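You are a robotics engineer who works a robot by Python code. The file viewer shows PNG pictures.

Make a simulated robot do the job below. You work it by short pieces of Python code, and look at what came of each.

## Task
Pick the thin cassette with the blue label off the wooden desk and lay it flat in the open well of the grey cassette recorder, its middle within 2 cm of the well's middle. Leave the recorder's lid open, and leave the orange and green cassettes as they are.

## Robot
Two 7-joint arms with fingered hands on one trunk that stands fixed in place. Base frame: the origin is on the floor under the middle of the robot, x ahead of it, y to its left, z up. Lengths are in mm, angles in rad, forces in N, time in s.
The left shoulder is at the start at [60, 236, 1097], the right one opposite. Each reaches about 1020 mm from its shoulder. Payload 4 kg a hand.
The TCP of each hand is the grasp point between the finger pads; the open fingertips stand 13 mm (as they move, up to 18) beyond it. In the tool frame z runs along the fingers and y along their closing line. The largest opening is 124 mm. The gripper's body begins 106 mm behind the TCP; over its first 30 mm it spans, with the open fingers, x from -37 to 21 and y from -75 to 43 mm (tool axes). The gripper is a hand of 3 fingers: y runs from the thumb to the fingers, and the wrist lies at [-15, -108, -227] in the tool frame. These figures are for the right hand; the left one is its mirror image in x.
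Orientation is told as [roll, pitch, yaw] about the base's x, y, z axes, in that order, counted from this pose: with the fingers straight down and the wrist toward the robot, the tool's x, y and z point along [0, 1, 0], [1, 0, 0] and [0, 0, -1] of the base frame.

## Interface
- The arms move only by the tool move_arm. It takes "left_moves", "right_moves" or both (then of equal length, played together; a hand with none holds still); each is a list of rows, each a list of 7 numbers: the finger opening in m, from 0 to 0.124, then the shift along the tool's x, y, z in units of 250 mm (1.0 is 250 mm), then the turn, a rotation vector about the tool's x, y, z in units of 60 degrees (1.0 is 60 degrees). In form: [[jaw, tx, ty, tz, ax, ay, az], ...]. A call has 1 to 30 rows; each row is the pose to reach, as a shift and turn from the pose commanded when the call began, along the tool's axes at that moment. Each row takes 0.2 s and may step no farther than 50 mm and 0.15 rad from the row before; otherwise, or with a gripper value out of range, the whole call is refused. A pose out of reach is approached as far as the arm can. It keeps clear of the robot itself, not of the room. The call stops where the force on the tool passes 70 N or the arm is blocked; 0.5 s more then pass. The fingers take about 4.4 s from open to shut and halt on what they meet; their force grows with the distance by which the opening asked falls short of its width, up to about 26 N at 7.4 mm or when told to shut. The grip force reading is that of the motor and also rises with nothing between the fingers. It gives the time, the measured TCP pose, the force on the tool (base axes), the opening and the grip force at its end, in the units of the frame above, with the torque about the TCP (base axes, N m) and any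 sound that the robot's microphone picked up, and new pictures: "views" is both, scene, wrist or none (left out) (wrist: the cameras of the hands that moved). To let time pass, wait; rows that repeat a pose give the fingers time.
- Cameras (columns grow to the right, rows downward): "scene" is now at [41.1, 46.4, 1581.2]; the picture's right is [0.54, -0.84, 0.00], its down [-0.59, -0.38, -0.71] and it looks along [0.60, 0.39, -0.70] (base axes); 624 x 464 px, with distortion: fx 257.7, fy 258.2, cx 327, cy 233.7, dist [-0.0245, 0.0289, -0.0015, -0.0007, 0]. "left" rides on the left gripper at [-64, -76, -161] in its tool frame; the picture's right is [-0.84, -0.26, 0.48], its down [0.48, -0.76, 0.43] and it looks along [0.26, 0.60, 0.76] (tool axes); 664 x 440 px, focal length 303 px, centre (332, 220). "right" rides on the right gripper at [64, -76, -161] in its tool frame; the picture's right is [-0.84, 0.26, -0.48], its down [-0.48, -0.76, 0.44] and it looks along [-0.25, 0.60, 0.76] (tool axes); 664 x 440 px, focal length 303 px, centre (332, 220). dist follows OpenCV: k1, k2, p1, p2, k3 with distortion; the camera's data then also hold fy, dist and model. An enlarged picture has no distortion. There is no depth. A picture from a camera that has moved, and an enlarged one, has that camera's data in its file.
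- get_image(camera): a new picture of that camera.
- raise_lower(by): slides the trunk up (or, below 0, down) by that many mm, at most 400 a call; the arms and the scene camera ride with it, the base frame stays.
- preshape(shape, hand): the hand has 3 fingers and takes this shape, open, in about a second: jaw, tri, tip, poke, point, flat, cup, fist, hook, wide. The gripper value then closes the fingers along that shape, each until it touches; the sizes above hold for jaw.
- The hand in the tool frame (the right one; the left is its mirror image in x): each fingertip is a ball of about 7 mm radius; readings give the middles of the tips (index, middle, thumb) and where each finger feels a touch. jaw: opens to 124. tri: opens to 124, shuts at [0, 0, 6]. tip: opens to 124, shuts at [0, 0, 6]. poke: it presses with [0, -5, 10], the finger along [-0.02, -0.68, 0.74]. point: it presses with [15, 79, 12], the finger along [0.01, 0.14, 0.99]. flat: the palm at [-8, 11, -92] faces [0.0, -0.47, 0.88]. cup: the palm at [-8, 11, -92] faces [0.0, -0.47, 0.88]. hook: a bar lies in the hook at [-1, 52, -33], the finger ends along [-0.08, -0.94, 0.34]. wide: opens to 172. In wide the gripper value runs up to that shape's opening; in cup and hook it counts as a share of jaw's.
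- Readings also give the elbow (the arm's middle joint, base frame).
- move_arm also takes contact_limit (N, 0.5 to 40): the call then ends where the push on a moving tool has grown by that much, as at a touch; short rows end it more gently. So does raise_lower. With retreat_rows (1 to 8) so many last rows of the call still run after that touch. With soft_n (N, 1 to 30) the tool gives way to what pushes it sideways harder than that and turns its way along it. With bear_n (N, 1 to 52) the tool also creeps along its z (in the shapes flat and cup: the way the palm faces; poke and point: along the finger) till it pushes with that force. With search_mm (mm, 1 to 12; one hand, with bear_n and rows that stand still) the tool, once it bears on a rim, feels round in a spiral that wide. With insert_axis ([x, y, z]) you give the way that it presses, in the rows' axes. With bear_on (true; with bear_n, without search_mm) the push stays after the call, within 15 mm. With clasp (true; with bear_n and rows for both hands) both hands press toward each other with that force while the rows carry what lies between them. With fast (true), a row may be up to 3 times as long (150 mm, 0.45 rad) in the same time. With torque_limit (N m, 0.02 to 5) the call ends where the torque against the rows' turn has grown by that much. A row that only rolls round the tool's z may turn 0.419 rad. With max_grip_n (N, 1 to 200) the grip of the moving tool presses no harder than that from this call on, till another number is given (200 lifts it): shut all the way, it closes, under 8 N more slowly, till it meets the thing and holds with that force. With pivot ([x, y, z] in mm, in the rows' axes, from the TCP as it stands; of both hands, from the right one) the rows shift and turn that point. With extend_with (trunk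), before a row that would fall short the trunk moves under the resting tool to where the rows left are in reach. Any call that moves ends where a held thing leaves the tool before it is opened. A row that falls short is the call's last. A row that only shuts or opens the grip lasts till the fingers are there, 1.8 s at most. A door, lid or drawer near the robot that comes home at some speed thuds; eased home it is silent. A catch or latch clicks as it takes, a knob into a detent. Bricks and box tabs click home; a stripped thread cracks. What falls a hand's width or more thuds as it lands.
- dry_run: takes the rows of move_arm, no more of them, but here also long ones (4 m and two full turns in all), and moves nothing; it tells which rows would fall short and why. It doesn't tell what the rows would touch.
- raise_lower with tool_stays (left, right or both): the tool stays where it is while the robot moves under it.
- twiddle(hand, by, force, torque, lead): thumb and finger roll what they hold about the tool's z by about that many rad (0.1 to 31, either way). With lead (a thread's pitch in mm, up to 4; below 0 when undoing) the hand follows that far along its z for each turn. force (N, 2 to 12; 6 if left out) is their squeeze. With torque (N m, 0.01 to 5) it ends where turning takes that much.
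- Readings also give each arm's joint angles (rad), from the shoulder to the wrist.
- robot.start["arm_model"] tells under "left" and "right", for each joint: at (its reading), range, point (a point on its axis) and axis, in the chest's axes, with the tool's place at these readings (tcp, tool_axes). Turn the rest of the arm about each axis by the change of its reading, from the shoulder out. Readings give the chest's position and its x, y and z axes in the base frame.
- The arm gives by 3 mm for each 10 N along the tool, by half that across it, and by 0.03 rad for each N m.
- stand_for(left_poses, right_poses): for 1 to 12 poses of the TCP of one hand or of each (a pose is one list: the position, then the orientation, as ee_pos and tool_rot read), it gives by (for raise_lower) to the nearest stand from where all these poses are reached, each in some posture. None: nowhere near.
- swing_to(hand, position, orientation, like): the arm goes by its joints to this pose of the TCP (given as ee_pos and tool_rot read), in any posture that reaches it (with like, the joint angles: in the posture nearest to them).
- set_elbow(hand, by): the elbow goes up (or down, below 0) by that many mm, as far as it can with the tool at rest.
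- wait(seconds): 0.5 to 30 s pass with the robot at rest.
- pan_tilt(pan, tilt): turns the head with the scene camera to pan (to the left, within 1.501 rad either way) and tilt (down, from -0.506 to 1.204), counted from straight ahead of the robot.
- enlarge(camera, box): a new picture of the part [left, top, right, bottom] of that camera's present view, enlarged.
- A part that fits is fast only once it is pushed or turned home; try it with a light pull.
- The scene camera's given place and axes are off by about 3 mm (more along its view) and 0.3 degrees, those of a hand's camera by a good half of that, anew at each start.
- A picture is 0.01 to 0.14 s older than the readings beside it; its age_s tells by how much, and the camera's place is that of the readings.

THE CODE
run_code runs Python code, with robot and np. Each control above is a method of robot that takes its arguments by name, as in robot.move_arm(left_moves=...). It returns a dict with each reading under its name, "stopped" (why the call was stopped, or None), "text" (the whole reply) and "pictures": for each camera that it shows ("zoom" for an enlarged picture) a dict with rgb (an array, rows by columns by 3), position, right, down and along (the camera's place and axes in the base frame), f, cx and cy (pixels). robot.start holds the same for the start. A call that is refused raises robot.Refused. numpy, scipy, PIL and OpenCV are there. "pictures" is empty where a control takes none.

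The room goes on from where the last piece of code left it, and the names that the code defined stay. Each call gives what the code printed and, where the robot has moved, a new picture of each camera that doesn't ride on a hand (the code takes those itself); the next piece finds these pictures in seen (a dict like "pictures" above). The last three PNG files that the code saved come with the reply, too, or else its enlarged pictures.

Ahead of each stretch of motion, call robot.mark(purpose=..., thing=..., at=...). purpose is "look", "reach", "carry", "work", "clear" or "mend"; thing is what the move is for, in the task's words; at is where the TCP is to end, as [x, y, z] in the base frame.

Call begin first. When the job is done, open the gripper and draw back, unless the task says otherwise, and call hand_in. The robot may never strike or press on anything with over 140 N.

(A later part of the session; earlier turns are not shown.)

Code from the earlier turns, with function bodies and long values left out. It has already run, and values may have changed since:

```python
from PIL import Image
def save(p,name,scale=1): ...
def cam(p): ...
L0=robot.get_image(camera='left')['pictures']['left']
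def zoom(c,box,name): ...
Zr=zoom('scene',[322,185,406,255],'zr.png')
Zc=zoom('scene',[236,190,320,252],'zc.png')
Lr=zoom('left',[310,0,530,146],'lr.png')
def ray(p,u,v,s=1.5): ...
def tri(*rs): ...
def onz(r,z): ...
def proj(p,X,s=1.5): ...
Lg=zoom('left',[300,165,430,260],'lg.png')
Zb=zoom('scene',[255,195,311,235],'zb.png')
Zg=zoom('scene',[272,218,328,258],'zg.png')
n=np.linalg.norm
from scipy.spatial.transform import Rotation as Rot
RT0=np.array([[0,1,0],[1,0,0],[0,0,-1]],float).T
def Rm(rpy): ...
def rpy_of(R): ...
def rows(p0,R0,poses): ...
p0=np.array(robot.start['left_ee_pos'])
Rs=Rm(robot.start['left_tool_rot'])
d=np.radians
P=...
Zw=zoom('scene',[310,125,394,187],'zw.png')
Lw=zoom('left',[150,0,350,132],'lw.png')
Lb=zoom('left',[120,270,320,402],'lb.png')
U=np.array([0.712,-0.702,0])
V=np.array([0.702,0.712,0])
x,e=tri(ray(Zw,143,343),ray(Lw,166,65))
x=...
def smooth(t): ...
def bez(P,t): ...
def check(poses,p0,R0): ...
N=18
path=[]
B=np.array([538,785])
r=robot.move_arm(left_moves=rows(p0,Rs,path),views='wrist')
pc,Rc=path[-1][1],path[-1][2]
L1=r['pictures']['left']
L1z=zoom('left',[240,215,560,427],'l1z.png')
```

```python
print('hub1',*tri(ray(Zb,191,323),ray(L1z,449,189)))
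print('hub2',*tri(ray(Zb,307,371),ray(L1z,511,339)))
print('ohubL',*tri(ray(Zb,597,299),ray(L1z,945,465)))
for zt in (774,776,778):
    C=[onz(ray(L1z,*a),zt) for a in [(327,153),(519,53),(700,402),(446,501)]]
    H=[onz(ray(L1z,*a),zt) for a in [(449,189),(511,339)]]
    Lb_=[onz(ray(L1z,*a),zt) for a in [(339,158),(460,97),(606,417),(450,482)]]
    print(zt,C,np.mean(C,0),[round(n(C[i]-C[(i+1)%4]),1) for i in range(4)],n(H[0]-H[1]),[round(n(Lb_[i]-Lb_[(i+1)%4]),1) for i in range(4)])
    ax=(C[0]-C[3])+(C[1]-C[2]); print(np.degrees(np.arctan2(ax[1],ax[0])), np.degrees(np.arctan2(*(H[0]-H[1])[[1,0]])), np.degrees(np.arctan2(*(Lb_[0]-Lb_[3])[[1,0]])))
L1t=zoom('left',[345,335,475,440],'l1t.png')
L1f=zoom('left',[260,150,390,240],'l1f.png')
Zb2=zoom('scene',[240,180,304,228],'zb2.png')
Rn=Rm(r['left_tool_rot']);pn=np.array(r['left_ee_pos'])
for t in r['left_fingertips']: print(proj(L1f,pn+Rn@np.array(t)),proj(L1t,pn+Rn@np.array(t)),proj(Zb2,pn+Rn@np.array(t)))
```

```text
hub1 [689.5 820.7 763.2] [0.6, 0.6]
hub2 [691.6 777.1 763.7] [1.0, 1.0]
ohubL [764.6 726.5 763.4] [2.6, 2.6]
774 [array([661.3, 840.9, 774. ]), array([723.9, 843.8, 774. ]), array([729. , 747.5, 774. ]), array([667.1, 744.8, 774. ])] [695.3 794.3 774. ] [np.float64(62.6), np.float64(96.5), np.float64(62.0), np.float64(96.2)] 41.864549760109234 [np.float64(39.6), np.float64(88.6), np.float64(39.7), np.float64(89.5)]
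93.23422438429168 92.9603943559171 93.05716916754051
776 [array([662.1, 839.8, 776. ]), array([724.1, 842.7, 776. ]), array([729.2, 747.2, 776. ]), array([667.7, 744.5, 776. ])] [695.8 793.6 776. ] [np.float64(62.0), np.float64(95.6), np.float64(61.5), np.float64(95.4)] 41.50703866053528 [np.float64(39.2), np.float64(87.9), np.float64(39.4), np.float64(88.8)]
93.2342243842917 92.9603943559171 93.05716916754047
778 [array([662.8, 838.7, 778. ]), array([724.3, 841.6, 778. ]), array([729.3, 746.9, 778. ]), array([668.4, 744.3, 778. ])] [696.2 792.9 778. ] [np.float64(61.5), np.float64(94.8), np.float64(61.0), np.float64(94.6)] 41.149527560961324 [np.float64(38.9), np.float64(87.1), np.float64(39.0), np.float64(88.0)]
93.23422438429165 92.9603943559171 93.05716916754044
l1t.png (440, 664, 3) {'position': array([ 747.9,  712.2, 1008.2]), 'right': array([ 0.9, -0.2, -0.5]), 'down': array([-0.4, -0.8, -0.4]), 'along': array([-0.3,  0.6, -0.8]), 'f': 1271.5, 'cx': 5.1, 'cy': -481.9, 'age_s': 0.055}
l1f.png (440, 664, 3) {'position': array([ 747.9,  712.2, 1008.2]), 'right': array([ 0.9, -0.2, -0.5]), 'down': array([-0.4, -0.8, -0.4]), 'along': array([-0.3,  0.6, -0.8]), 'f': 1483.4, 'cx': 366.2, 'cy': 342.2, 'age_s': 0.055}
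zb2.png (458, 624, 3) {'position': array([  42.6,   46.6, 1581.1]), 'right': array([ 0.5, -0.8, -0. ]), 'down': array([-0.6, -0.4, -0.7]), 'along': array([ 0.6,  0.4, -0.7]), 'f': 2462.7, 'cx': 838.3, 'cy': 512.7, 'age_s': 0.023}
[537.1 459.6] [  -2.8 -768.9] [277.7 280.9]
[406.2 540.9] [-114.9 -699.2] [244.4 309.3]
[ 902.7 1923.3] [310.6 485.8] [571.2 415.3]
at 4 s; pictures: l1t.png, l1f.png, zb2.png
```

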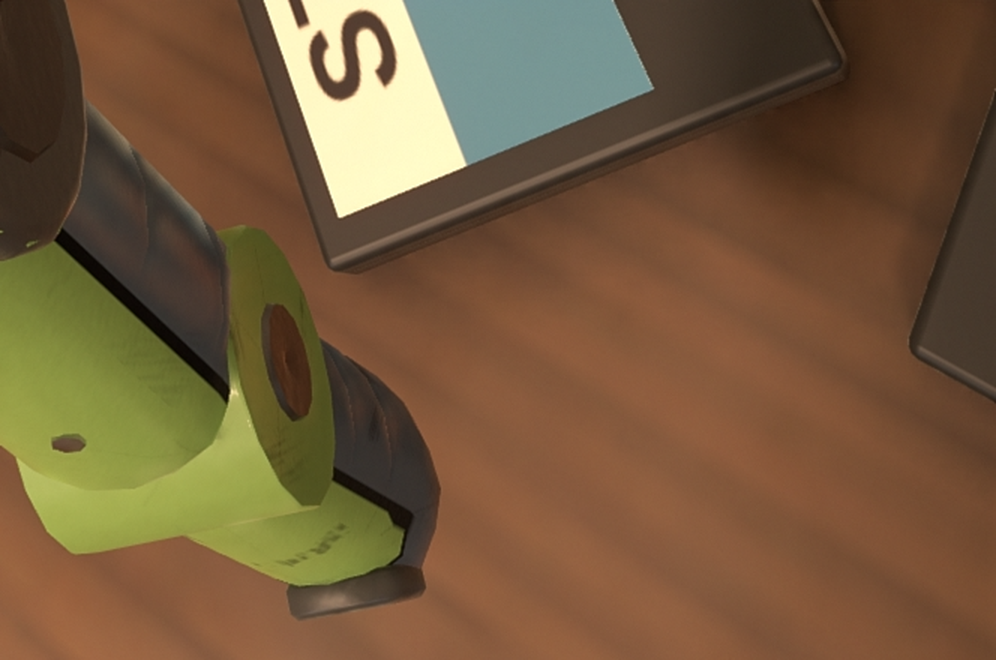

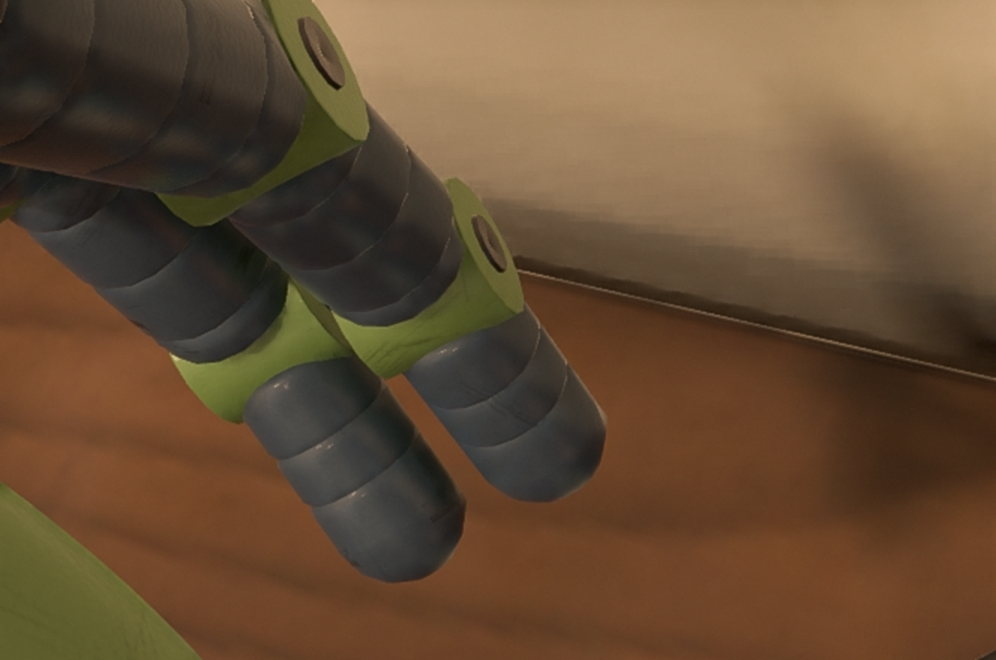

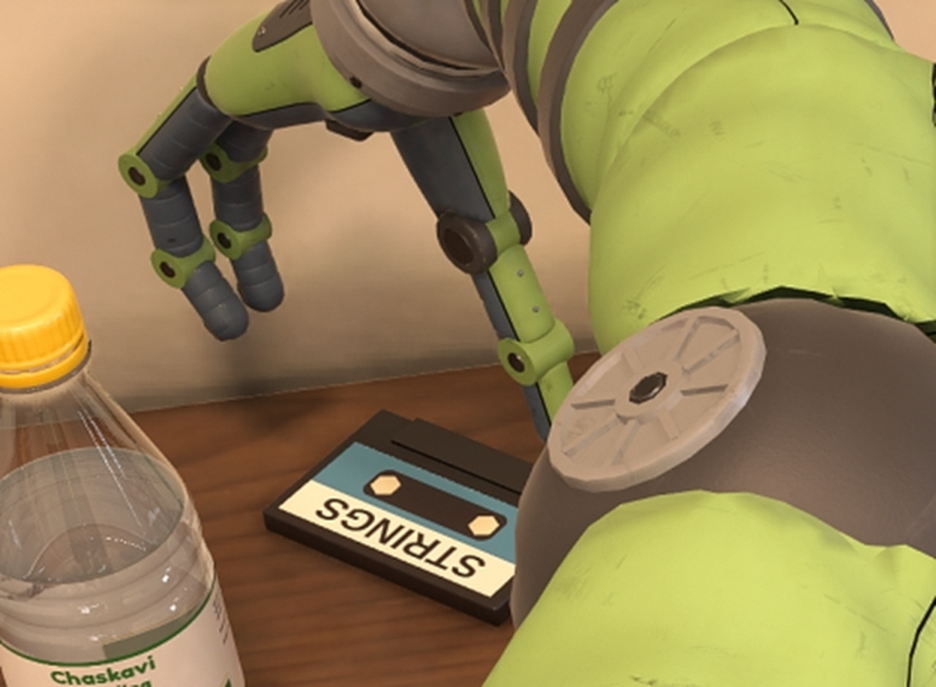

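```python
Image.fromarray(L0['rgb']).crop((240,170,310,235)).resize((980,910),Image.BICUBIC).save('l0c.png')
L1o=zoom('left',[460,290,664,440],'l1o.png')
Rr=zoom('right',[0,0,220,146],'rr.png')
```

```text
l1o.png (440, 664, 3) {'position': array([ 747.9,  712.2, 1008.2]), 'right': array([ 0.9, -0.2, -0.5]), 'down': array([-0.4, -0.8, -0.4]), 'along': array([-0.3,  0.6, -0.8]), 'f': 890.0, 'cx': -309.9, 'cy': -205.3, 'age_s': 0.055}
rr.png (440, 664, 3) {'position': array([ 515.9,   93.2, 1133.5]), 'right': array([ 0.3, -0.8,  0.5]), 'down': array([-0.8, -0.5, -0.4]), 'along': array([ 0.6, -0.3, -0.8]), 'f': 914.4, 'cx': 1000.5, 'cy': 663.0, 'age_s': 0.026}
at 4 s; pictures: l0c.png, l1o.png, rr.png
```

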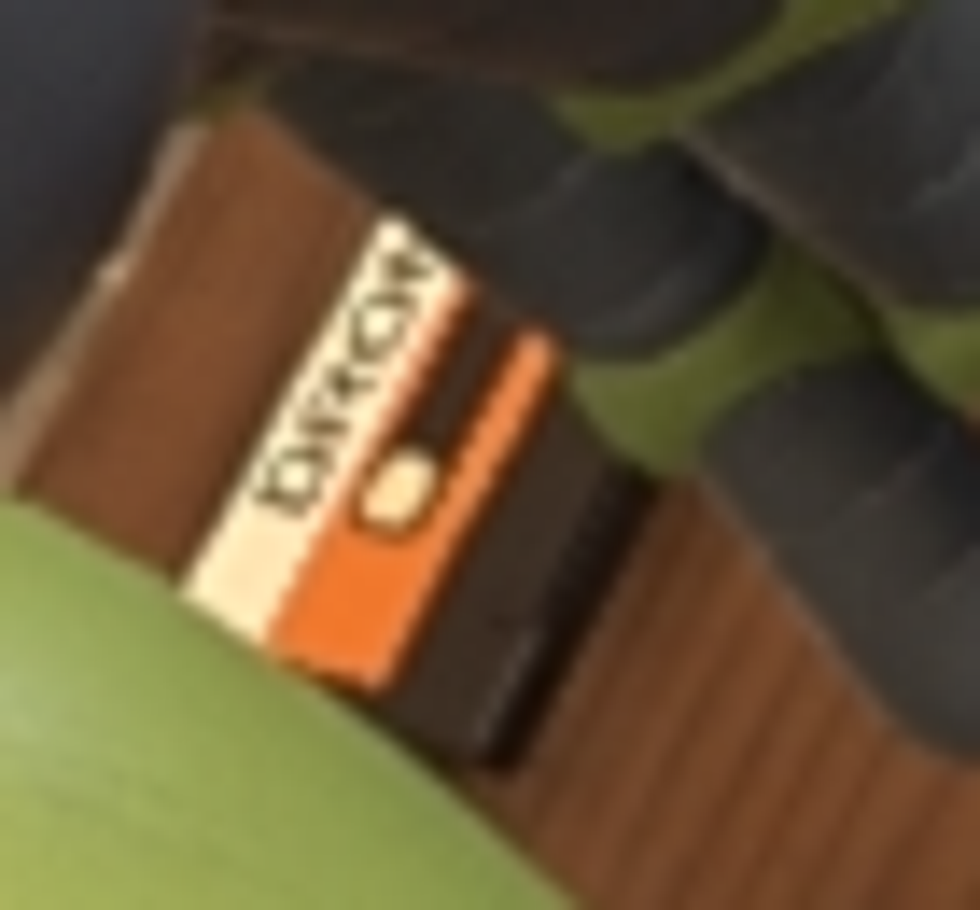

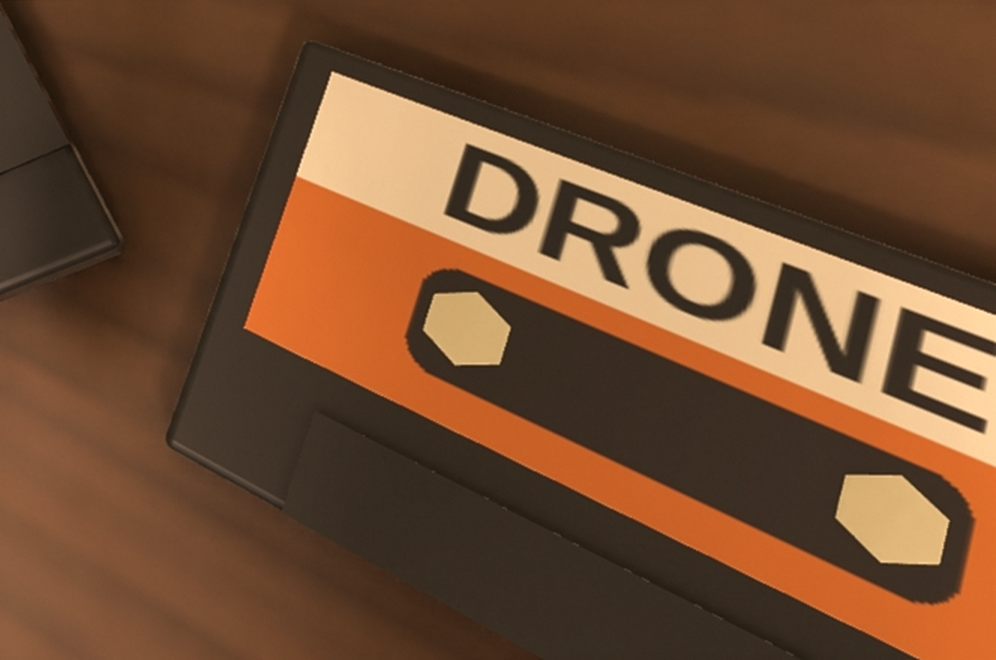

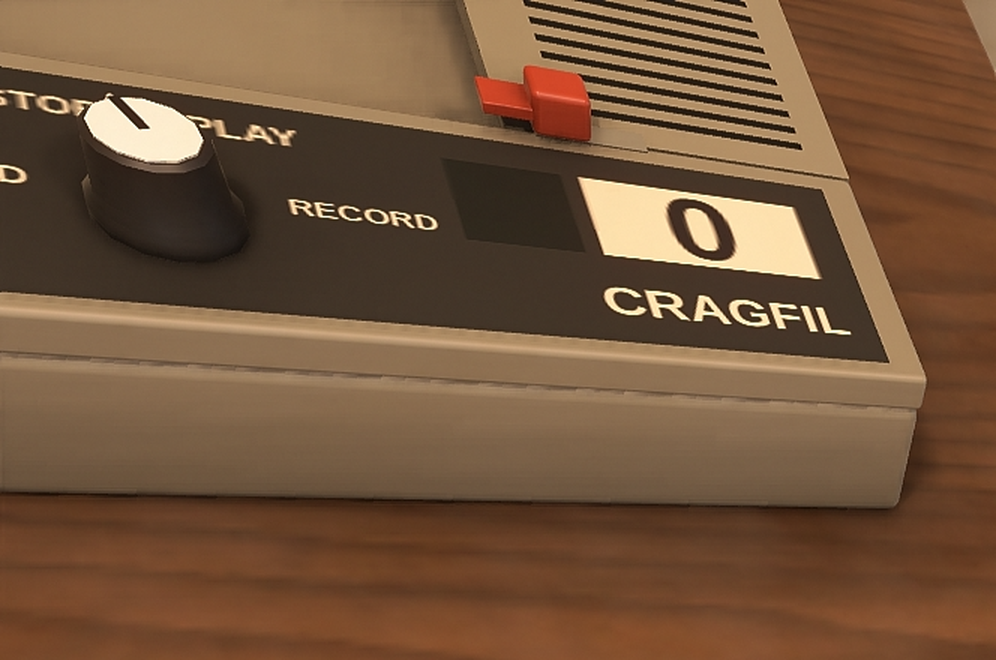

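```python
from scipy.optimize import least_squares
def l0c(u,v): return ((240+(u+.5)/14)*1.5-.5,(170+(v+.5)/14)*1.5-.5)
# obs: name, camera id, pose id, picture, pixel, sigma px
O=[]
def add(nm,*ob):
    for o in ob: O.append((nm,)+o)
S=lambda p,a,s=1.5,k='s0':('s',k,p,a,s)
Lf=lambda p,a,k,s=1.5:('l',k,p,a,s)
Rt=lambda p,a,s=1.5:('r','r1',p,a,s)
for k,(a,b) in {'hubL':((392,351),(436,432)),'hubR':((546,313),(493,243)),'labTL':((277,305),(286,530)),'labTR':((603,225),(410,141)),'labBR':((647,324),(582,142)),'labBL':((316,408),(463,554))}.items(): add('c_g'+k,S(Zg,a),Lf(Lg,b,'l0'))
add('gbot',S(Zg,(321,486),3),Lf(Lg,(567,606),'l0',3))
add('c_ohubL',S(Zb,(597,299)),Lf(L1o,(467,329),'l1'),Lf(L0,l0c(400,490),'l0',0.7))
add('c_ohubR',S(Zb,(741,279)),Lf(L1o,(892,520),'l1'))
add('c_olabTL',S(Zb,(507,252)),Lf(L1o,(332,72),'l1'))
add('c_olabBL',S(Zb,(520,340)),Lf(L1o,(244,327),'l1'),Lf(L0,l0c(380,692),'l0',1))
add('c_bh1',S(Zb,(191,323)),Lf(L1z,(449,189),'l1'),S(Zb2,(385,484),1.5,'s1'))
add('c_bh2',S(Zb,(307,371)),Lf(L1z,(511,339),'l1'),S(Zb2,(484,524),1.5,'s1'))
add('c_bl0',Lf(L1z,(339,158),'l1'),S(Zb2,(277,507),1.5,'s1'))
add('c_bl1',Lf(L1z,(460,97),'l1'),S(Zb2,(356,442),1.5,'s1'))
add('c_bl3',Lf(L1z,(450,482),'l1'),S(Zb2,(492,596),1.5,'s1'),S(Zb,(312,455)))
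add('p_BL',S(Zr,(229,434)),Lf(Lr,(490,402),'l0'))
add('p_FL',S(Zr,(270,546)),Lf(Lr,(740,384),'l0'))
add('p_BR',S(Zr,(703,364)),Rt(Rr,(823,189)))
add('p_FR',S(Zr,(762,469)),Rt(Rr,(889,363)))
add('p_cFL',S(Zr,(591,442)),Rt(Rr,(604,254)),Lf(Lr,(683,23),'l0'))
add('p_cFR',S(Zr,(713,425)),Rt(Rr,(821,278)))
add('knob',S(Zr,(405,440)),Lf(Lr,(698,140),'l0'),Rt(Rr,(143,129)))
add('latch',S(Zr,(515,357),3),Lf(Lr,(586,55),'l0',3),Rt(Rr,(475,75),3))
add('switch',S(Zw,(143,343),3),Lf(Lw,(166,65),'l0',3))
for k,(a,b) in {'botFL':((245,645),(772,558)),'wellFL':((254,420),(480,370)),'lidTL':((197,100),(40,155)),'lidBL':((206,289),(229,380)),'lidBR':((474,249),(372,98)),'floorBR':((470,283),(394,146))}.items(): add(k,S(Zr,a,3),Lf(Lr,b,'l0',3))
tips=[pn+Rn@np.array(t) for t in r['left_fingertips']]
FIX=[(tips[0],S(Zb2,(262,290),5,'s1')),(tips[1],S(Zb2,(227,319),5,'s1')),(tips[0],Lf(L1f,(540,440),'l1',15)),(tips[1],Lf(L1f,(398,518),'l1',15))]
def corr(p,c):
    q=dict(p);M=np.array([p['right'],p['down'],p['along']]).T
    M2=M@Rot.from_rotvec(c[3:]).as_matrix();q['position']=p['position']+M@c[:3];q['right'],q['down'],q['along']=M2.T;return q
def bundle(O,FIX,extra=None):
    names=sorted({o[0] for o in O});cams=['s','l','r'];poses=sorted({o[2] for o in O})
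    X0=[tri(*[ray(o[3],*o[4]) for o in O if o[0]==nm])[0] for nm in names]
    sig={'s':[2.5,2.5,5,.004,.004,.004],'l':[1.5,1.5,2.5,.0025,.0025,.0025],'r':[1.5,1.5,2.5,.0025,.0025,.0025]}
    sp=np.array([.4,.4,.4,.001,.001,.001])
    def un(x):
        C={c:x[6*i:6*i+6]*sig[c] for i,c in enumerate(cams)};k=18
        Pq={c:x[k+6*i:k+6*i+6]*sp for i,c in enumerate(poses)};k+=6*len(poses)
        return C,Pq,dict(zip(names,x[k:].reshape(-1,3))),k
    def f(x):
        C,Pq,X,k=un(x);res=list(x[:k])
        for nm,c,ps,p,a,s in O: res+=list((proj(corr(p,C[c]+Pq[ps]),X[nm])-a)/s)
        for Xf,(c,ps,p,a,s) in FIX: res+=list((proj(corr(p,C[c]+Pq[ps]),Xf)-a)/s)
        for pre in('c_','p_'):
            z=np.array([X[nm][2] for nm in names if nm.startswith(pre)]);res+=list((z-z.mean())/.3)
        if extra: res+=extra(X)
        return np.array(res)
    sol=least_squares(f,np.r_[np.zeros(18+6*len(poses)),np.ravel(X0)])
    C,Pq,X,k=un(sol.x);cov=np.linalg.inv(sol.jac.T@sol.jac);sd=dict(zip(names,np.sqrt(np.diag(cov))[k:].reshape(-1,3)))
    print('cost',sol.cost,sol.x[:k])
    return C,Pq,X,sd
Cc,Pq,X,sd=bundle(O,FIX)
for k in X: print(k,X[k],sd[k],round(X[k]@U,1),round(X[k]@V,1))
zt=X['c_bh1'][2];Lc=corr(L1z,Cc['l']+Pq['l1'])
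C=[onz(ray(Lc,*a),zt) for a in [(327,153),(519,53),(700,402),(446,501)]];print(C,np.mean(C,0),[round(n(C[i]-C[(i+1)%4]),1) for i in range(4)])
```

```text
cost 469.7527637125703 [ 1.4  0.8  1.4  1.4 -0.1 -2.1 -1.2  1.4  0.5  0.9  0.9  1.9  0.7  0.5
 -2.   2.6  1.2 -0.3 -1.4 -0.7 -0.4  1.3  0.1  1.5  1.1  1.1  0.4 -1.
  0.2 -0.7  0.2  0.1 -0.3  1.   0.5 -0.1  0.3  0.2  0.1  0.1  0.1 -1.
 -0.  -0.1 -0.   0.2 -0.1  0.5]
botFL [685.9 389.1 764.8] [2.  1.2 2.4] 215.2 758.6
c_bh1 [689.4 815.4 769.2] [0.7 0.7 1.2] -81.5 1064.6
c_bh2 [691.7 773.1 769.4] [0.6 0.6 1.2] -50.2 1036.1
c_bl0 [661.2 838.3 769.2] [0.7 0.8 1.2] -117.7 1061.1
c_bl1 [701.2 839.8 769.2] [0.7 0.8 1.2] -90.3 1090.2
c_bl3 [665.9 747.6 769.2] [0.6 0.6 1.2] -50.7 999.8
c_ghubL [635.3 593.5 769.2] [0.7 0.7 1.2] 35.7 868.6
c_ghubR [668.8 568.1 769.3] [0.8 0.7 1.2] 77.4 874.0
c_glabBL [608.1 597.4 769.2] [0.7 0.7 1.2] 13.6 852.2
c_glabBR [679.9 543.2 769.3] [0.8 0.7 1.2] 102.8 864.0
c_glabTL [632.2 629.4 769.3] [0.7 0.7 1.2] 8.3 891.9
c_glabTR [704.1 575.3 769.3] [0.8 0.7 1.2] 97.5 903.9
c_ohubL [763.2 722.8 769.5] [0.7 0.7 1.2] 35.9 1050.4
c_ohubR [792.8 693.1 769.6] [0.8 0.7 1.2] 77.9 1050.0
c_olabBL [736.9 730.8 769.2] [0.7 0.6 1.2] 11.7 1037.6
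c_olabTL [765.2 759.  769.3] [0.7 0.7 1.2] 12.0 1077.6
floorBR [905.9 399.5 808.8] [3.2 1.4 2.4] 364.5 920.3
gbot [594.2 585.4 758.3] [1.6 1.1 2.7] 12.1 833.9
knob [760.9 358.9 845. ] [1.3 1.1 1.3] 289.8 789.7
latch [849.3 349.9 830.9] [1.8 1.3 1.6] 359.1 845.3
lidBL [818.2 492.  825.8] [3.1 1.2 2.6] 237.2 924.7
lidBR [908.  400.6 827.3] [3.1 1.4 2.3] 365.2 922.6
lidTL [833.1 508.9 914.1] [3.  1.2 2. ] 235.9 947.2
p_BL [750.7 434.1 813.7] [1.3 1.  1.4] 229.8 836.1
p_BR [914.4 286.9 813.1] [1.9 1.3 1.5] 449.7 846.2
p_FL [701.1 384.2 813.8] [1.2 1.  1.4] 229.4 765.7
p_FR [863.7 236.4 813.1] [1.8 1.3 1.5] 449.0 774.6
p_cFL [846.7 311.8 811.4] [1.6 1.2 1.4] 383.9 816.4
p_cFR [878.7 266.7 813.1] [1.8 1.3 1.5] 438.5 806.8
switch [ 950.   657.7 1002.8] [3.5 1.8 1.7] 214.7 1135.2
wellFL [758.9 430.6 819.9] [2.4 1.2 2.3] 238.1 839.4
[array([658.1, 841.8, 769.2]), array([721.4, 844.5, 769.2]), array([726.2, 747. , 769.2]), array([663.4, 744.5, 769.2])] [692.3 794.4 769.2] [np.float64(63.4), np.float64(97.7), np.float64(62.8), np.float64(97.4)]
at 4 s; pictures: none, as the robot has not moved
```

```python
O=[o for o in O if not(o[0]=='p_cFL' and o[1]=='l')]
add('p_cBL',S(Zr,(570,398)),Rt(Rr,(579,177)),Lf(Lr,(683,23),'l0'))
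Cc,Pq,X,sd=bundle(O,FIX)
for k in X: print(k,X[k],sd[k],round(X[k]@U,1),round(X[k]@V,1))
for nm,c,ps,p,a,s in O:
    e=(proj(corr(p,Cc[c]+Pq[ps]),X[nm])-a)/s
    if n(e)>2: print(nm,ps,e)
zt=X['c_bh1'][2];Lc=corr(L1z,Cc['l']+Pq['l1'])
C=[onz(ray(Lc,*a),zt) for a in [(327,153),(519,53),(700,402),(446,501)]];print(C,np.mean(C,0),[round(n(C[i]-C[(i+1)%4]),1) for i in range(4)])
```

```text
cost 12.957254303287518 [ 0.7  0.3  0.3  0.7  0.3  0.1 -0.3  1.1  0.7  0.1 -0.2  0.   0.3  0.5
 -0.6 -0.2  0.1 -0.  -0.6 -0.4 -0.   0.4 -0.4 -0.   0.6  0.7  0.1 -0.4
  0.3  0.   0.1  0.1 -0.1 -0.1  0.  -0.   0.1  0.   0.   0.2  0.  -0.2
  0.  -0.   0.  -0.   0.1  0.2]
botFL [687.1 389.5 762.7] [2.  1.2 2.4] 215.8 759.6
c_bh1 [690.3 816.1 769. ] [0.7 0.7 1.2] -81.4 1065.7
c_bh2 [692.5 773.7 769. ] [0.6 0.6 1.2] -50.1 1037.1
c_bl0 [661.8 838.9 768.9] [0.7 0.8 1.2] -117.7 1061.8
c_bl1 [701.9 840.3 768.9] [0.7 0.8 1.2] -90.1 1091.0
c_bl3 [666.7 748.3 768.8] [0.6 0.6 1.2] -50.6 1000.8
c_ghubL [634.6 593.8 768.9] [0.7 0.7 1.2] 35.0 868.3
c_ghubR [668.3 568.4 768.9] [0.8 0.7 1.2] 76.8 873.9
c_glabBL [607.4 597.5 768.9] [0.7 0.7 1.2] 13.0 851.8
c_glabBR [679.5 543.6 768.9] [0.8 0.7 1.2] 102.2 864.0
c_glabTL [631.5 629.7 769. ] [0.7 0.7 1.2] 7.6 891.6
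c_glabTR [703.7 575.7 768.8] [0.8 0.7 1.2] 96.9 903.9
c_ohubL [764.2 723.6 768.9] [0.7 0.7 1.2] 36.1 1051.7
c_ohubR [794.  693.9 768.9] [0.8 0.7 1.2] 78.2 1051.5
c_olabBL [737.9 731.5 768.7] [0.7 0.6 1.2] 11.9 1038.8
c_olabTL [766.1 759.8 768.9] [0.7 0.7 1.2] 12.1 1078.8
floorBR [911.4 400.  804.1] [3.2 1.4 2.5] 368.1 924.6
gbot [591.9 584.6 760.9] [1.6 1.1 2.7] 11.0 831.7
knob [762.7 358.5 841. ] [1.3 1.1 1.3] 291.3 790.7
latch [851.9 349.5 826. ] [1.8 1.3 1.6] 361.2 846.9
lidBL [822.2 493.1 822. ] [3.2 1.3 2.6] 239.2 928.3
lidBR [913.6 401.1 822.9] [3.2 1.4 2.3] 368.9 926.9
lidTL [838.  510.3 910.9] [3.  1.2 2. ] 238.4 951.6
p_BL [746.4 435.  817.7] [1.3 1.  1.4] 226.0 833.7
p_BR [902.4 280.  817.7] [1.9 1.3 1.4] 446.0 832.8
p_FL [697.7 385.8 817.7] [1.2 1.  1.4] 225.9 764.5
p_FR [852.8 231.1 817.7] [1.7 1.3 1.4] 445.0 763.2
p_cBL [849.  320.  817.6] [1.6 1.2 1.4] 379.8 823.9
p_cFL [828.5 299.9 817.6] [1.6 1.3 1.4] 379.4 795.1
p_cFR [867.7 260.5 817.7] [1.8 1.3 1.4] 434.9 794.6
switch [958.8 661.8 999.8] [3.6 1.9 1.7] 218.0 1144.3
wellFL [761.4 431.2 817.2] [2.5 1.2 2.3] 239.4 841.5
[array([658.6, 842. , 769. ]), array([721.9, 845.1, 769. ]), array([727.2, 747.6, 769. ]), array([664.4, 744.8, 769. ])] [693.  794.9 769. ] [np.float64(63.4), np.float64(97.6), np.float64(62.8), np.float64(97.4)]
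at 4 s; pictures: none, as the robot has not moved
```

```python
Rg=Rm([0,0,d(93.2)])
tgt=np.array([693,794.8,786.])
N=6;path=[]
for i in range(1,N+1):
    s=smooth(i/N); path.append((114,bez([pc,[692,794,818],tgt],s),Rg))
check(path,pc,Rc)
t=robot.dry_run(left_moves=rows(pc,Rc,path+[(114,[693,794.8,768],Rg)]))['text'];print(t)
if t.startswith('every row'):
    robot.mark(purpose='reach',thing='thin cassette with the blue label',at=[693,795,772])
    r=robot.move_arm(left_moves=rows(pc,Rc,path),views='wrist')
    pc,Rc=path[-1][1],path[-1][2]
    def show(r): print('\n'.join(l for l in r['text'].split('\n') if not l.startswith(('right','chest axes','head','trunk'))), '\nstopped',r['stopped'])
    show(r)
    L2=r['pictures']['left']
    L2z=zoom('left',[190,180,530,440],'l2z.png')
    Zb3=zoom('scene',[245,190,301,232],'zb3.png')
```

```text
max step 14.8 0.003 6
every row is in reach
left fingertips at the last pose, as now bent (base frame): [[696.0, 859.0, 766.0], [679.0, 858.0, 766.0], [695.0, 730.0, 768.0]]
time: 6.3
left_ee_pos: [693.1, 795.1, 786.9]
left_tool_rot: [0.0, -0.001, 1.631]
left_contact_force: [-0.2, -0.3, 0.8]
left_wrist_torque: [0.01, 0.02, 0.03]
left_gripper_width: 112.2
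left_grip_force: 0.0
left_shape: jaw
left_fingertips: [[-7.8, 63.9, 4.7], [8.7, 63.9, 5.4], [0.4, -63.4, 3.3]]
left_joint angles: [0.469, 1.452, -1.477, 0.325, 0.637, 1.014, 1.054]
left_elbow: [393.8, 450.3, 1063.6]
left joints allow a turn about the tool's z of: [1.396, 0.0]
chest position: [3.7, 1.1, 1098.0] 
stopped None
l2z.png (440, 664, 3) {'position': array([760.5, 724. , 949. ]), 'right': array([ 0.9, -0.2, -0.5]), 'down': array([-0.4, -0.8, -0.4]), 'along': array([-0.3,  0.6, -0.8]), 'f': 513.5, 'cx': 284.6, 'cy': 67.7, 'age_s': 0.027}
zb3.png (458, 624, 3) {'position': array([  42.5,   46.7, 1581.1]), 'right': array([ 0.5, -0.8, -0. ]), 'down': array([-0.6, -0.4, -0.7]), 'along': array([ 0.6,  0.4, -0.7]), 'f': 2810.5, 'cx': 901.6, 'cy': 476.1, 'age_s': 0.029}
at 6 s; pictures: scene, l2z.png, zb3.png
```

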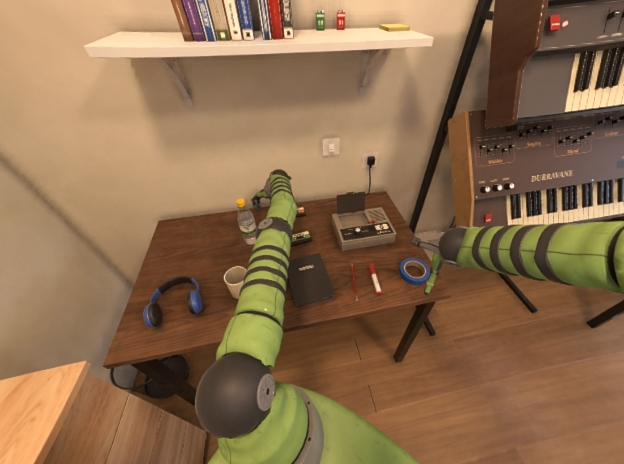

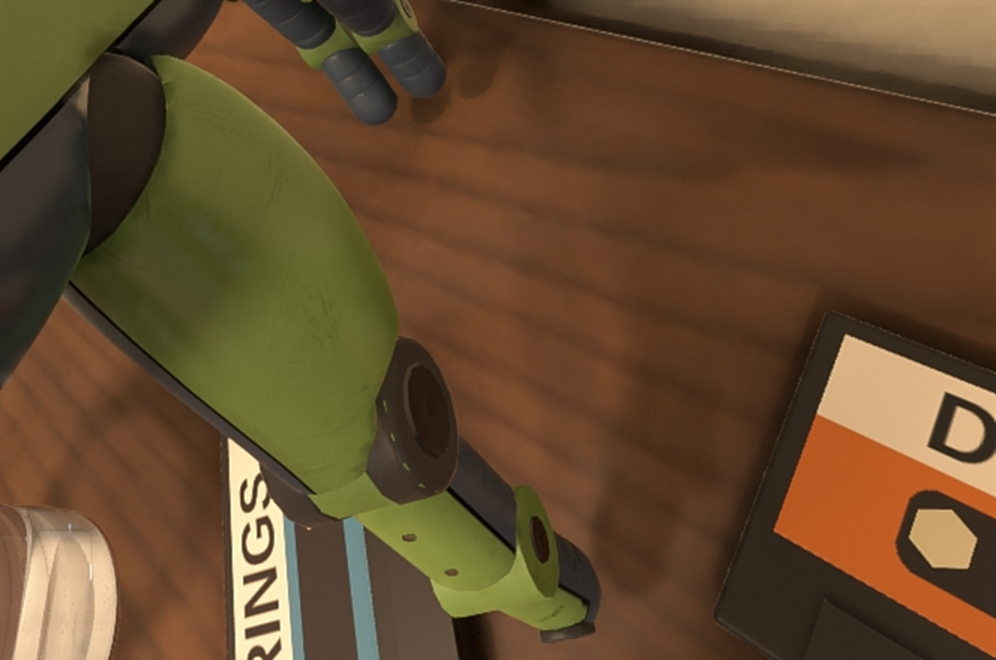

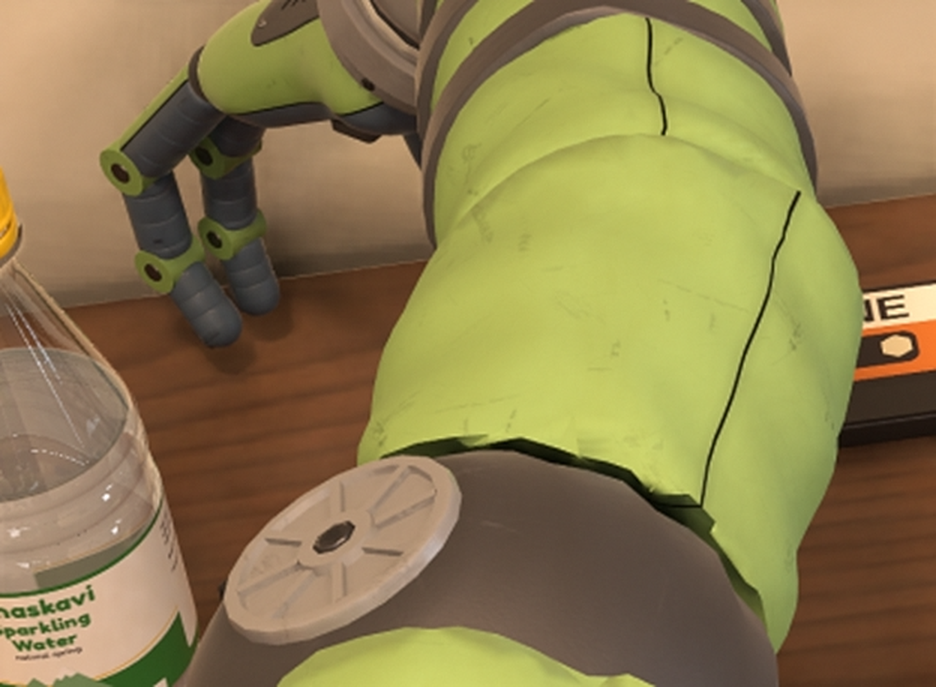

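```python
print(r['text'])
L3=robot.get_image(camera='left')['pictures']['left'];save(L3,'l3.png',1.5)
L3z=zoom('left',[230,335,390,440],'l3z.png')
Zb4=zoom('scene',[220,175,340,265],'zb4.png')
```

```text
time: 6.3
left_ee_pos: [693.1, 795.1, 786.9]
left_tool_rot: [0.0, -0.001, 1.631]
left_contact_force: [-0.2, -0.3, 0.8]
left_wrist_torque: [0.01, 0.02, 0.03]
left_gripper_width: 112.2
left_grip_force: 0.0
left_shape: jaw
left_fingertips: [[-7.8, 63.9, 4.7], [8.7, 63.9, 5.4], [0.4, -63.4, 3.3]]
left_joint angles: [0.469, 1.452, -1.477, 0.325, 0.637, 1.014, 1.054]
left_elbow: [393.8, 450.3, 1063.6]
right_ee_pos: [590.7, 27.8, 972.1]
right_tool_rot: [-0.002, 0.003, 0.001]
right_contact_force: [-0.1, -0.5, -1.0]
right_wrist_torque: [0.01, -0.01, 0.0]
right_gripper_width: 123.7
right_grip_force: 0.1
right_shape: jaw
right_fingertips: [[8.5, 69.1, 4.9], [-9.3, 68.1, 4.9], [-0.2, -68.9, 2.4]]
right_joint angles: [-0.55, 0.616, 0.019, 1.944, -1.386, 0.609, 1.648]
right_elbow: [286.1, -209.4, 1425.2]
left joints allow a turn about the tool's z of: [1.396, 0.0]
trunk travel left (down, up): [-460.0, 130.0]
chest position: [3.7, 1.1, 1098.0]
chest axes: [[1.0, 0.0, -0.0025], [0.0, 1.0, -0.0014], [0.0025, 0.0014, 1.0]]
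head pan, tilt: [0.576, 0.778]
l3z.png (440, 664, 3) {'position': array([760.5, 724. , 949. ]), 'right': array([ 0.9, -0.2, -0.5]), 'down': array([-0.4, -0.8, -0.4]), 'along': array([-0.3,  0.6, -0.8]), 'f': 1259.2, 'cx': 423.3, 'cy': -473.0, 'age_s': 0.027}
zb4.png (458, 624, 3) {'position': array([  42.5,   46.7, 1581.1]), 'right': array([ 0.5, -0.8, -0. ]), 'down': array([-0.6, -0.4, -0.7]), 'along': array([ 0.6,  0.4, -0.7]), 'f': 1312.5, 'cx': 552.1, 'cy': 298.5, 'age_s': 0.029}
at 6 s; pictures: l3.png, l3z.png, zb4.png
```

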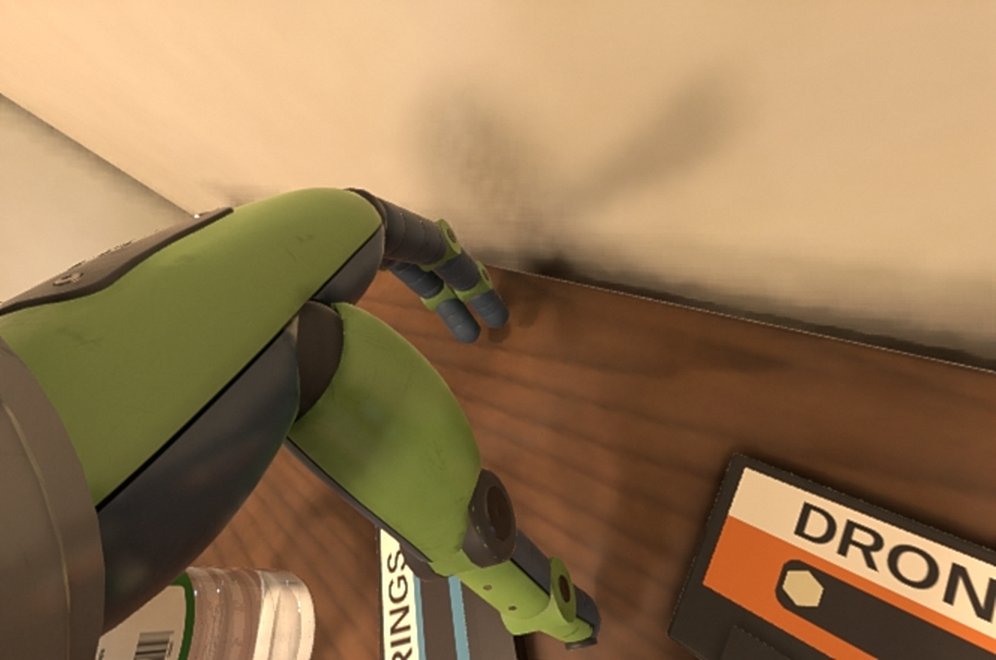

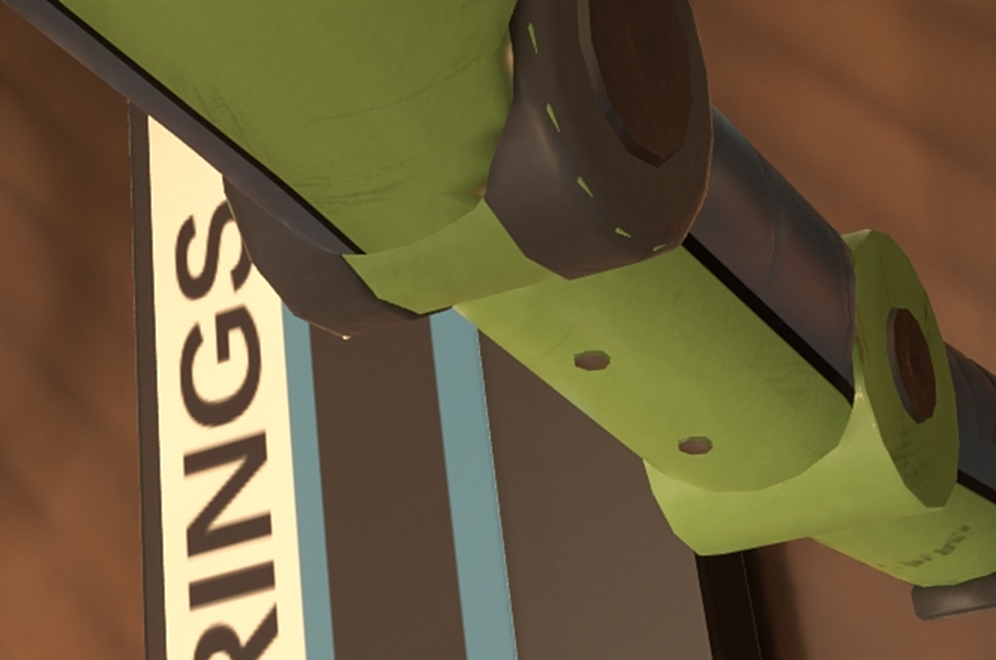

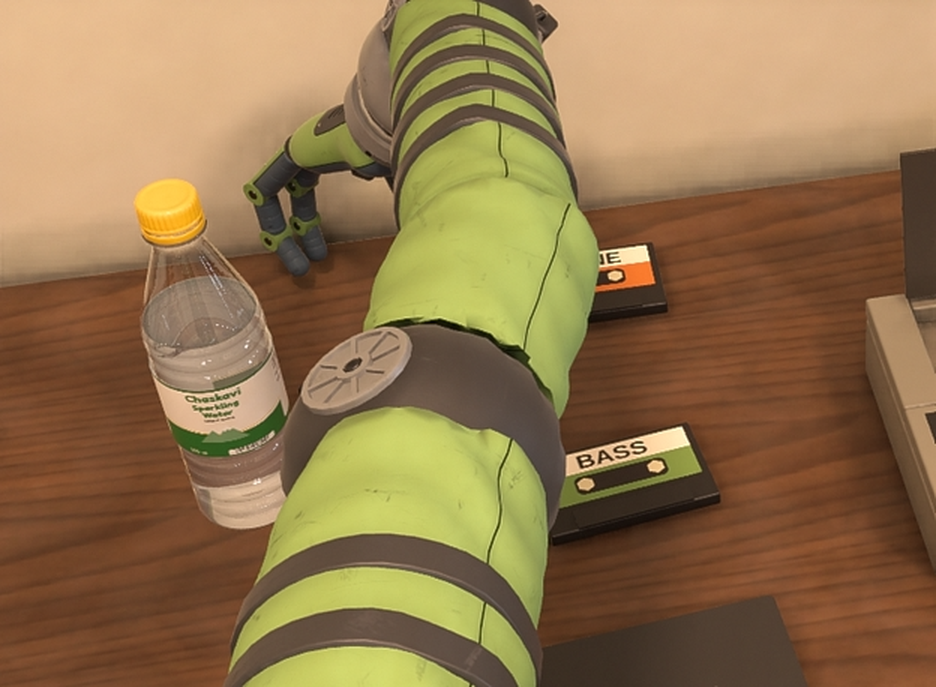

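```python
import cv2
def ortho(p,z,c,half,res=0.2):
    k=int(2*half/res); ii,jj=np.mgrid[0:k,0:k]
    Xw=np.stack([c[0]-half+jj*res,c[1]+half-ii*res,np.full(ii.shape,z)],-1)-p['position']
    zz=Xw@p['along'];u=p['cx']+p['f']*(Xw@p['right'])/zz;v=p['cy']+p['f']*(Xw@p['down'])/zz
    return cv2.remap(np.asarray(p['rgb']).astype(np.uint8),u.astype(np.float32),v.astype(np.float32),cv2.INTER_CUBIC)
L3c=corr(L3z,Cc['l'])
A=ortho(Lc,769,[693,794.9],70);Bm=ortho(L3c,769,[650,740],70)
Image.fromarray(np.hstack([A,Bm])).save('o.png')
for a,b in [((148,118),(165,659)),((281,305),(308,659)),((477,328),(516,659))]:
    pa,pb=onz(ray(L3c,*a),769),onz(ray(L3c,*b),769);print(pa,pb,np.degrees(np.arctan2(*(pa-pb)[[1,0]])))
print('orange hub',onz(ray(corr(L2z,Cc['l']),943,538),769))
print('bottle cap',[onz(ray(corr(Zb4,Cc['s']),165,199),z) for z in (950,970,990)], 'base',onz(ray(corr(Zb4,Cc['s']),243,492),760))
```

```text
[607.8 786.8 769. ] [606.2 735.9 769. ] 88.30237748926619
[623.9 763.2 769. ] [623.4 732.7 769. ] 89.07281566101678
[647.2 755.2 769. ] [646.3 728.3 769. ] 88.18651840451925
orange hub [763.3 723.8 769. ]
bottle cap [array([548.2, 784.8, 950. ]), array([532.2, 761.3, 970. ]), array([516.1, 737.8, 990. ])] base [527.9 763.  760. ]
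at 6 s; pictures: o.png
```

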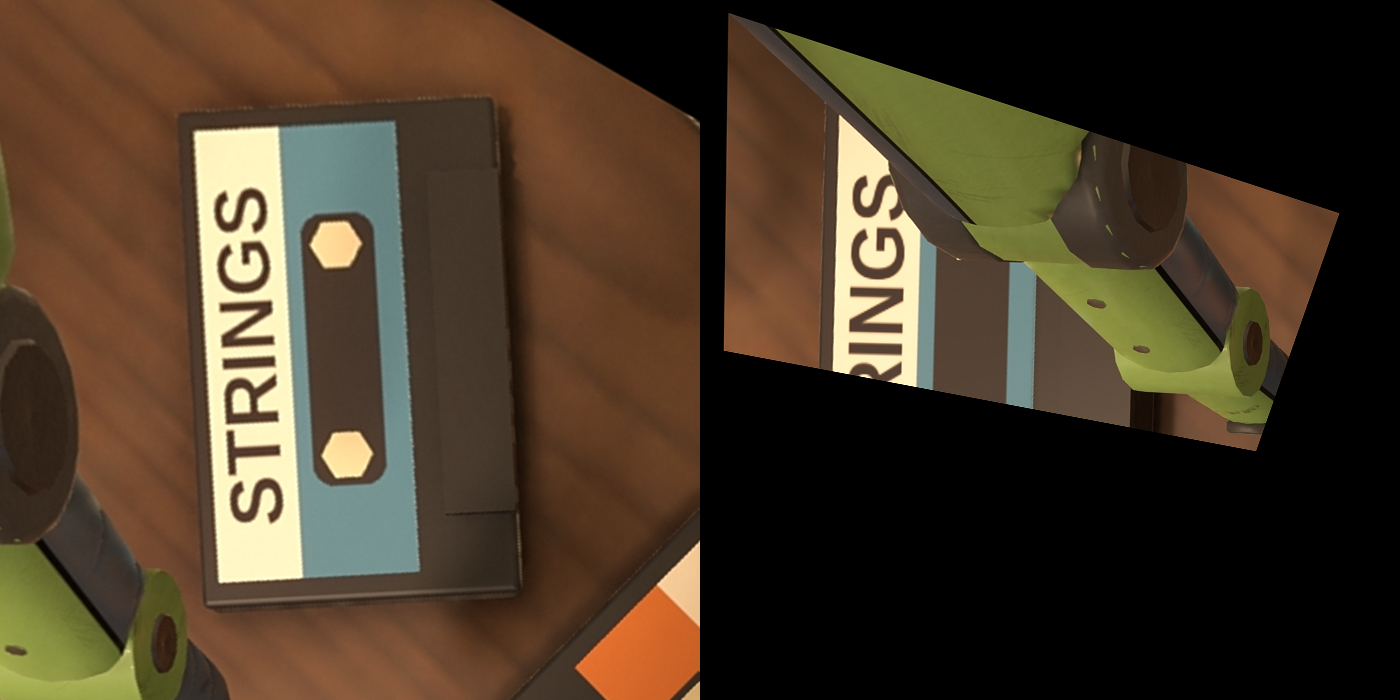

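```python
Ag=cv2.cvtColor(A,cv2.COLOR_RGB2GRAY).astype(np.float32);Bg=cv2.cvtColor(Bm,cv2.COLOR_RGB2GRAY).astype(np.float32)
mask=np.zeros(Bg.shape,np.uint8);cv2.fillPoly(mask,[np.array([[130,130],[180,175],[215,250],[260,275],[340,285],[350,395],[128,360]])],1)
ys,xs=np.nonzero(mask)
from scipy.ndimage import map_coordinates,gaussian_filter
from scipy.optimize import minimize
def cost(q,Ai,Bi):
    th=d(q[2]);wx=650-70+xs*.2-q[0];wy=740+70-ys*.2-q[1]
    ax=np.cos(th)*wx+np.sin(th)*wy;ay=-np.sin(th)*wx+np.cos(th)*wy
    a=map_coordinates(Ai,[(70-ay)/.2,(70+ax)/.2],order=1);return -np.corrcoef(a,Bi[ys,xs])[0,1]
q=np.array([636,741,-4.5])
for sg in (6,1.5):
    o=minimize(cost,q,args=(gaussian_filter(Ag,sg),gaussian_filter(Bg,sg)),method='Nelder-Mead',options={'initial_simplex':np.vstack([q,q+np.eye(3)])});q=o.x;print(q,o.fun)
cb=q[:2];yawb=93.05+q[2]
Rg=Rm([0,0,d(yawb)]);tgt=np.array([cb[0],cb[1],785.])
N=7;path=[]
for i in range(1,N+1):
    s=smooth(i/N); path.append((114,bez([pc,pc+[-10,-10,14],tgt+[5,5,16],tgt],s),Rm([0,0,d(93.2+(yawb-93.2)*s)])))
check(path,pc,Rc)
print(robot.dry_run(left_moves=rows(pc,Rc,path))['text'])
# forearm clearance to the bottle top
wr=tgt+Rg@np.array([15,-108,-227])-[0,0,13];print('wrist',wr)
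for el in ([394,450,1063],[420,390,1080],[380,450,1150]):
    print(min(n(wr+(np.array(el)-wr)*s-[531,762,970]) for s in np.linspace(0,1,30)))
```

```text
[635.4 741.1  -4.7] -0.9975825384509172
[635.4 741.1  -4.6] -0.9958540430804605
max step 21.5 0.018 7
every row is in reach
left fingertips at the last pose, as now bent (base frame): [[644.0, 804.0, 783.0], [627.0, 805.0, 783.0], [632.0, 676.0, 784.0]]
wrist [617.4 633.6 999. ]
157.48634288699594
157.48634288699594
157.48634288699594
at 6 s; pictures: scene
```

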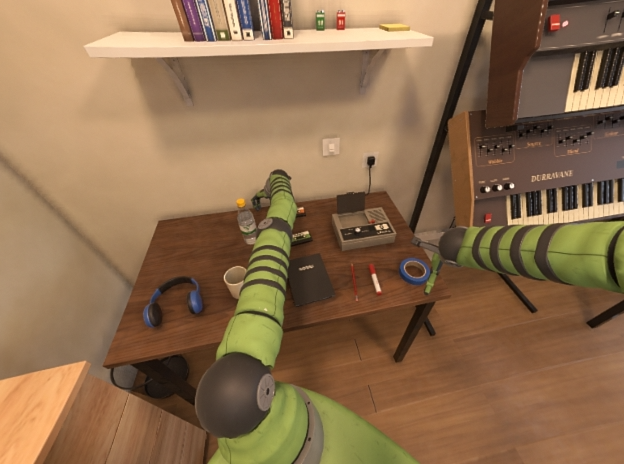

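```python
robot.mark(purpose='reach',thing='thin cassette with the blue label',at=[635.4,741.1,772])
r=robot.move_arm(left_moves=rows(pc,Rc,path),views='wrist');pc,Rc=path[-1][1],path[-1][2]
show(r)
L4z=zoom('left',[190,180,530,440],'l4z.png')
A4=ortho(corr(L4z,Cc['l']),769,cb,70)
Rn=Rm(r['left_tool_rot']);pn=np.array(r['left_ee_pos'])
for t in r['left_fingertips']:
    w=pn+Rn@np.array(t);cv2.circle(A4,(int((w[0]-cb[0]+70)/.2),int((cb[1]+70-w[1])/.2)),36,(255,0,0),1)
Image.fromarray(A4).save('o.png')
```

```text
time: 8.9
left_ee_pos: [634.6, 740.2, 788.4]
left_tool_rot: [-0.003, -0.002, 1.543]
left_contact_force: [0.0, 0.0, -0.1]
left_wrist_torque: [-0.01, 0.01, 0.02]
left_gripper_width: 112.2
left_grip_force: 0.2
left_shape: jaw
left_fingertips: [[-7.8, 63.9, 4.7], [8.7, 63.9, 5.4], [0.4, -63.4, 3.3]]
left_joint angles: [0.072, 1.347, -1.382, 1.168, 0.763, 0.583, 0.637]
left_elbow: [445.2, 324.4, 1147.1]
left joints allow a turn about the tool's z of: [2.094, -0.873]
chest position: [3.7, 0.8, 1097.7] 
stopped None
l4z.png (440, 664, 3) {'position': array([694.7, 664.4, 949.8]), 'right': array([ 0.8, -0.3, -0.5]), 'down': array([-0.5, -0.7, -0.4]), 'along': array([-0.2,  0.6, -0.8]), 'f': 513.5, 'cx': 284.6, 'cy': 67.7, 'age_s': 0.047}
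at 9 s; pictures: scene, l4z.png, o.png
```

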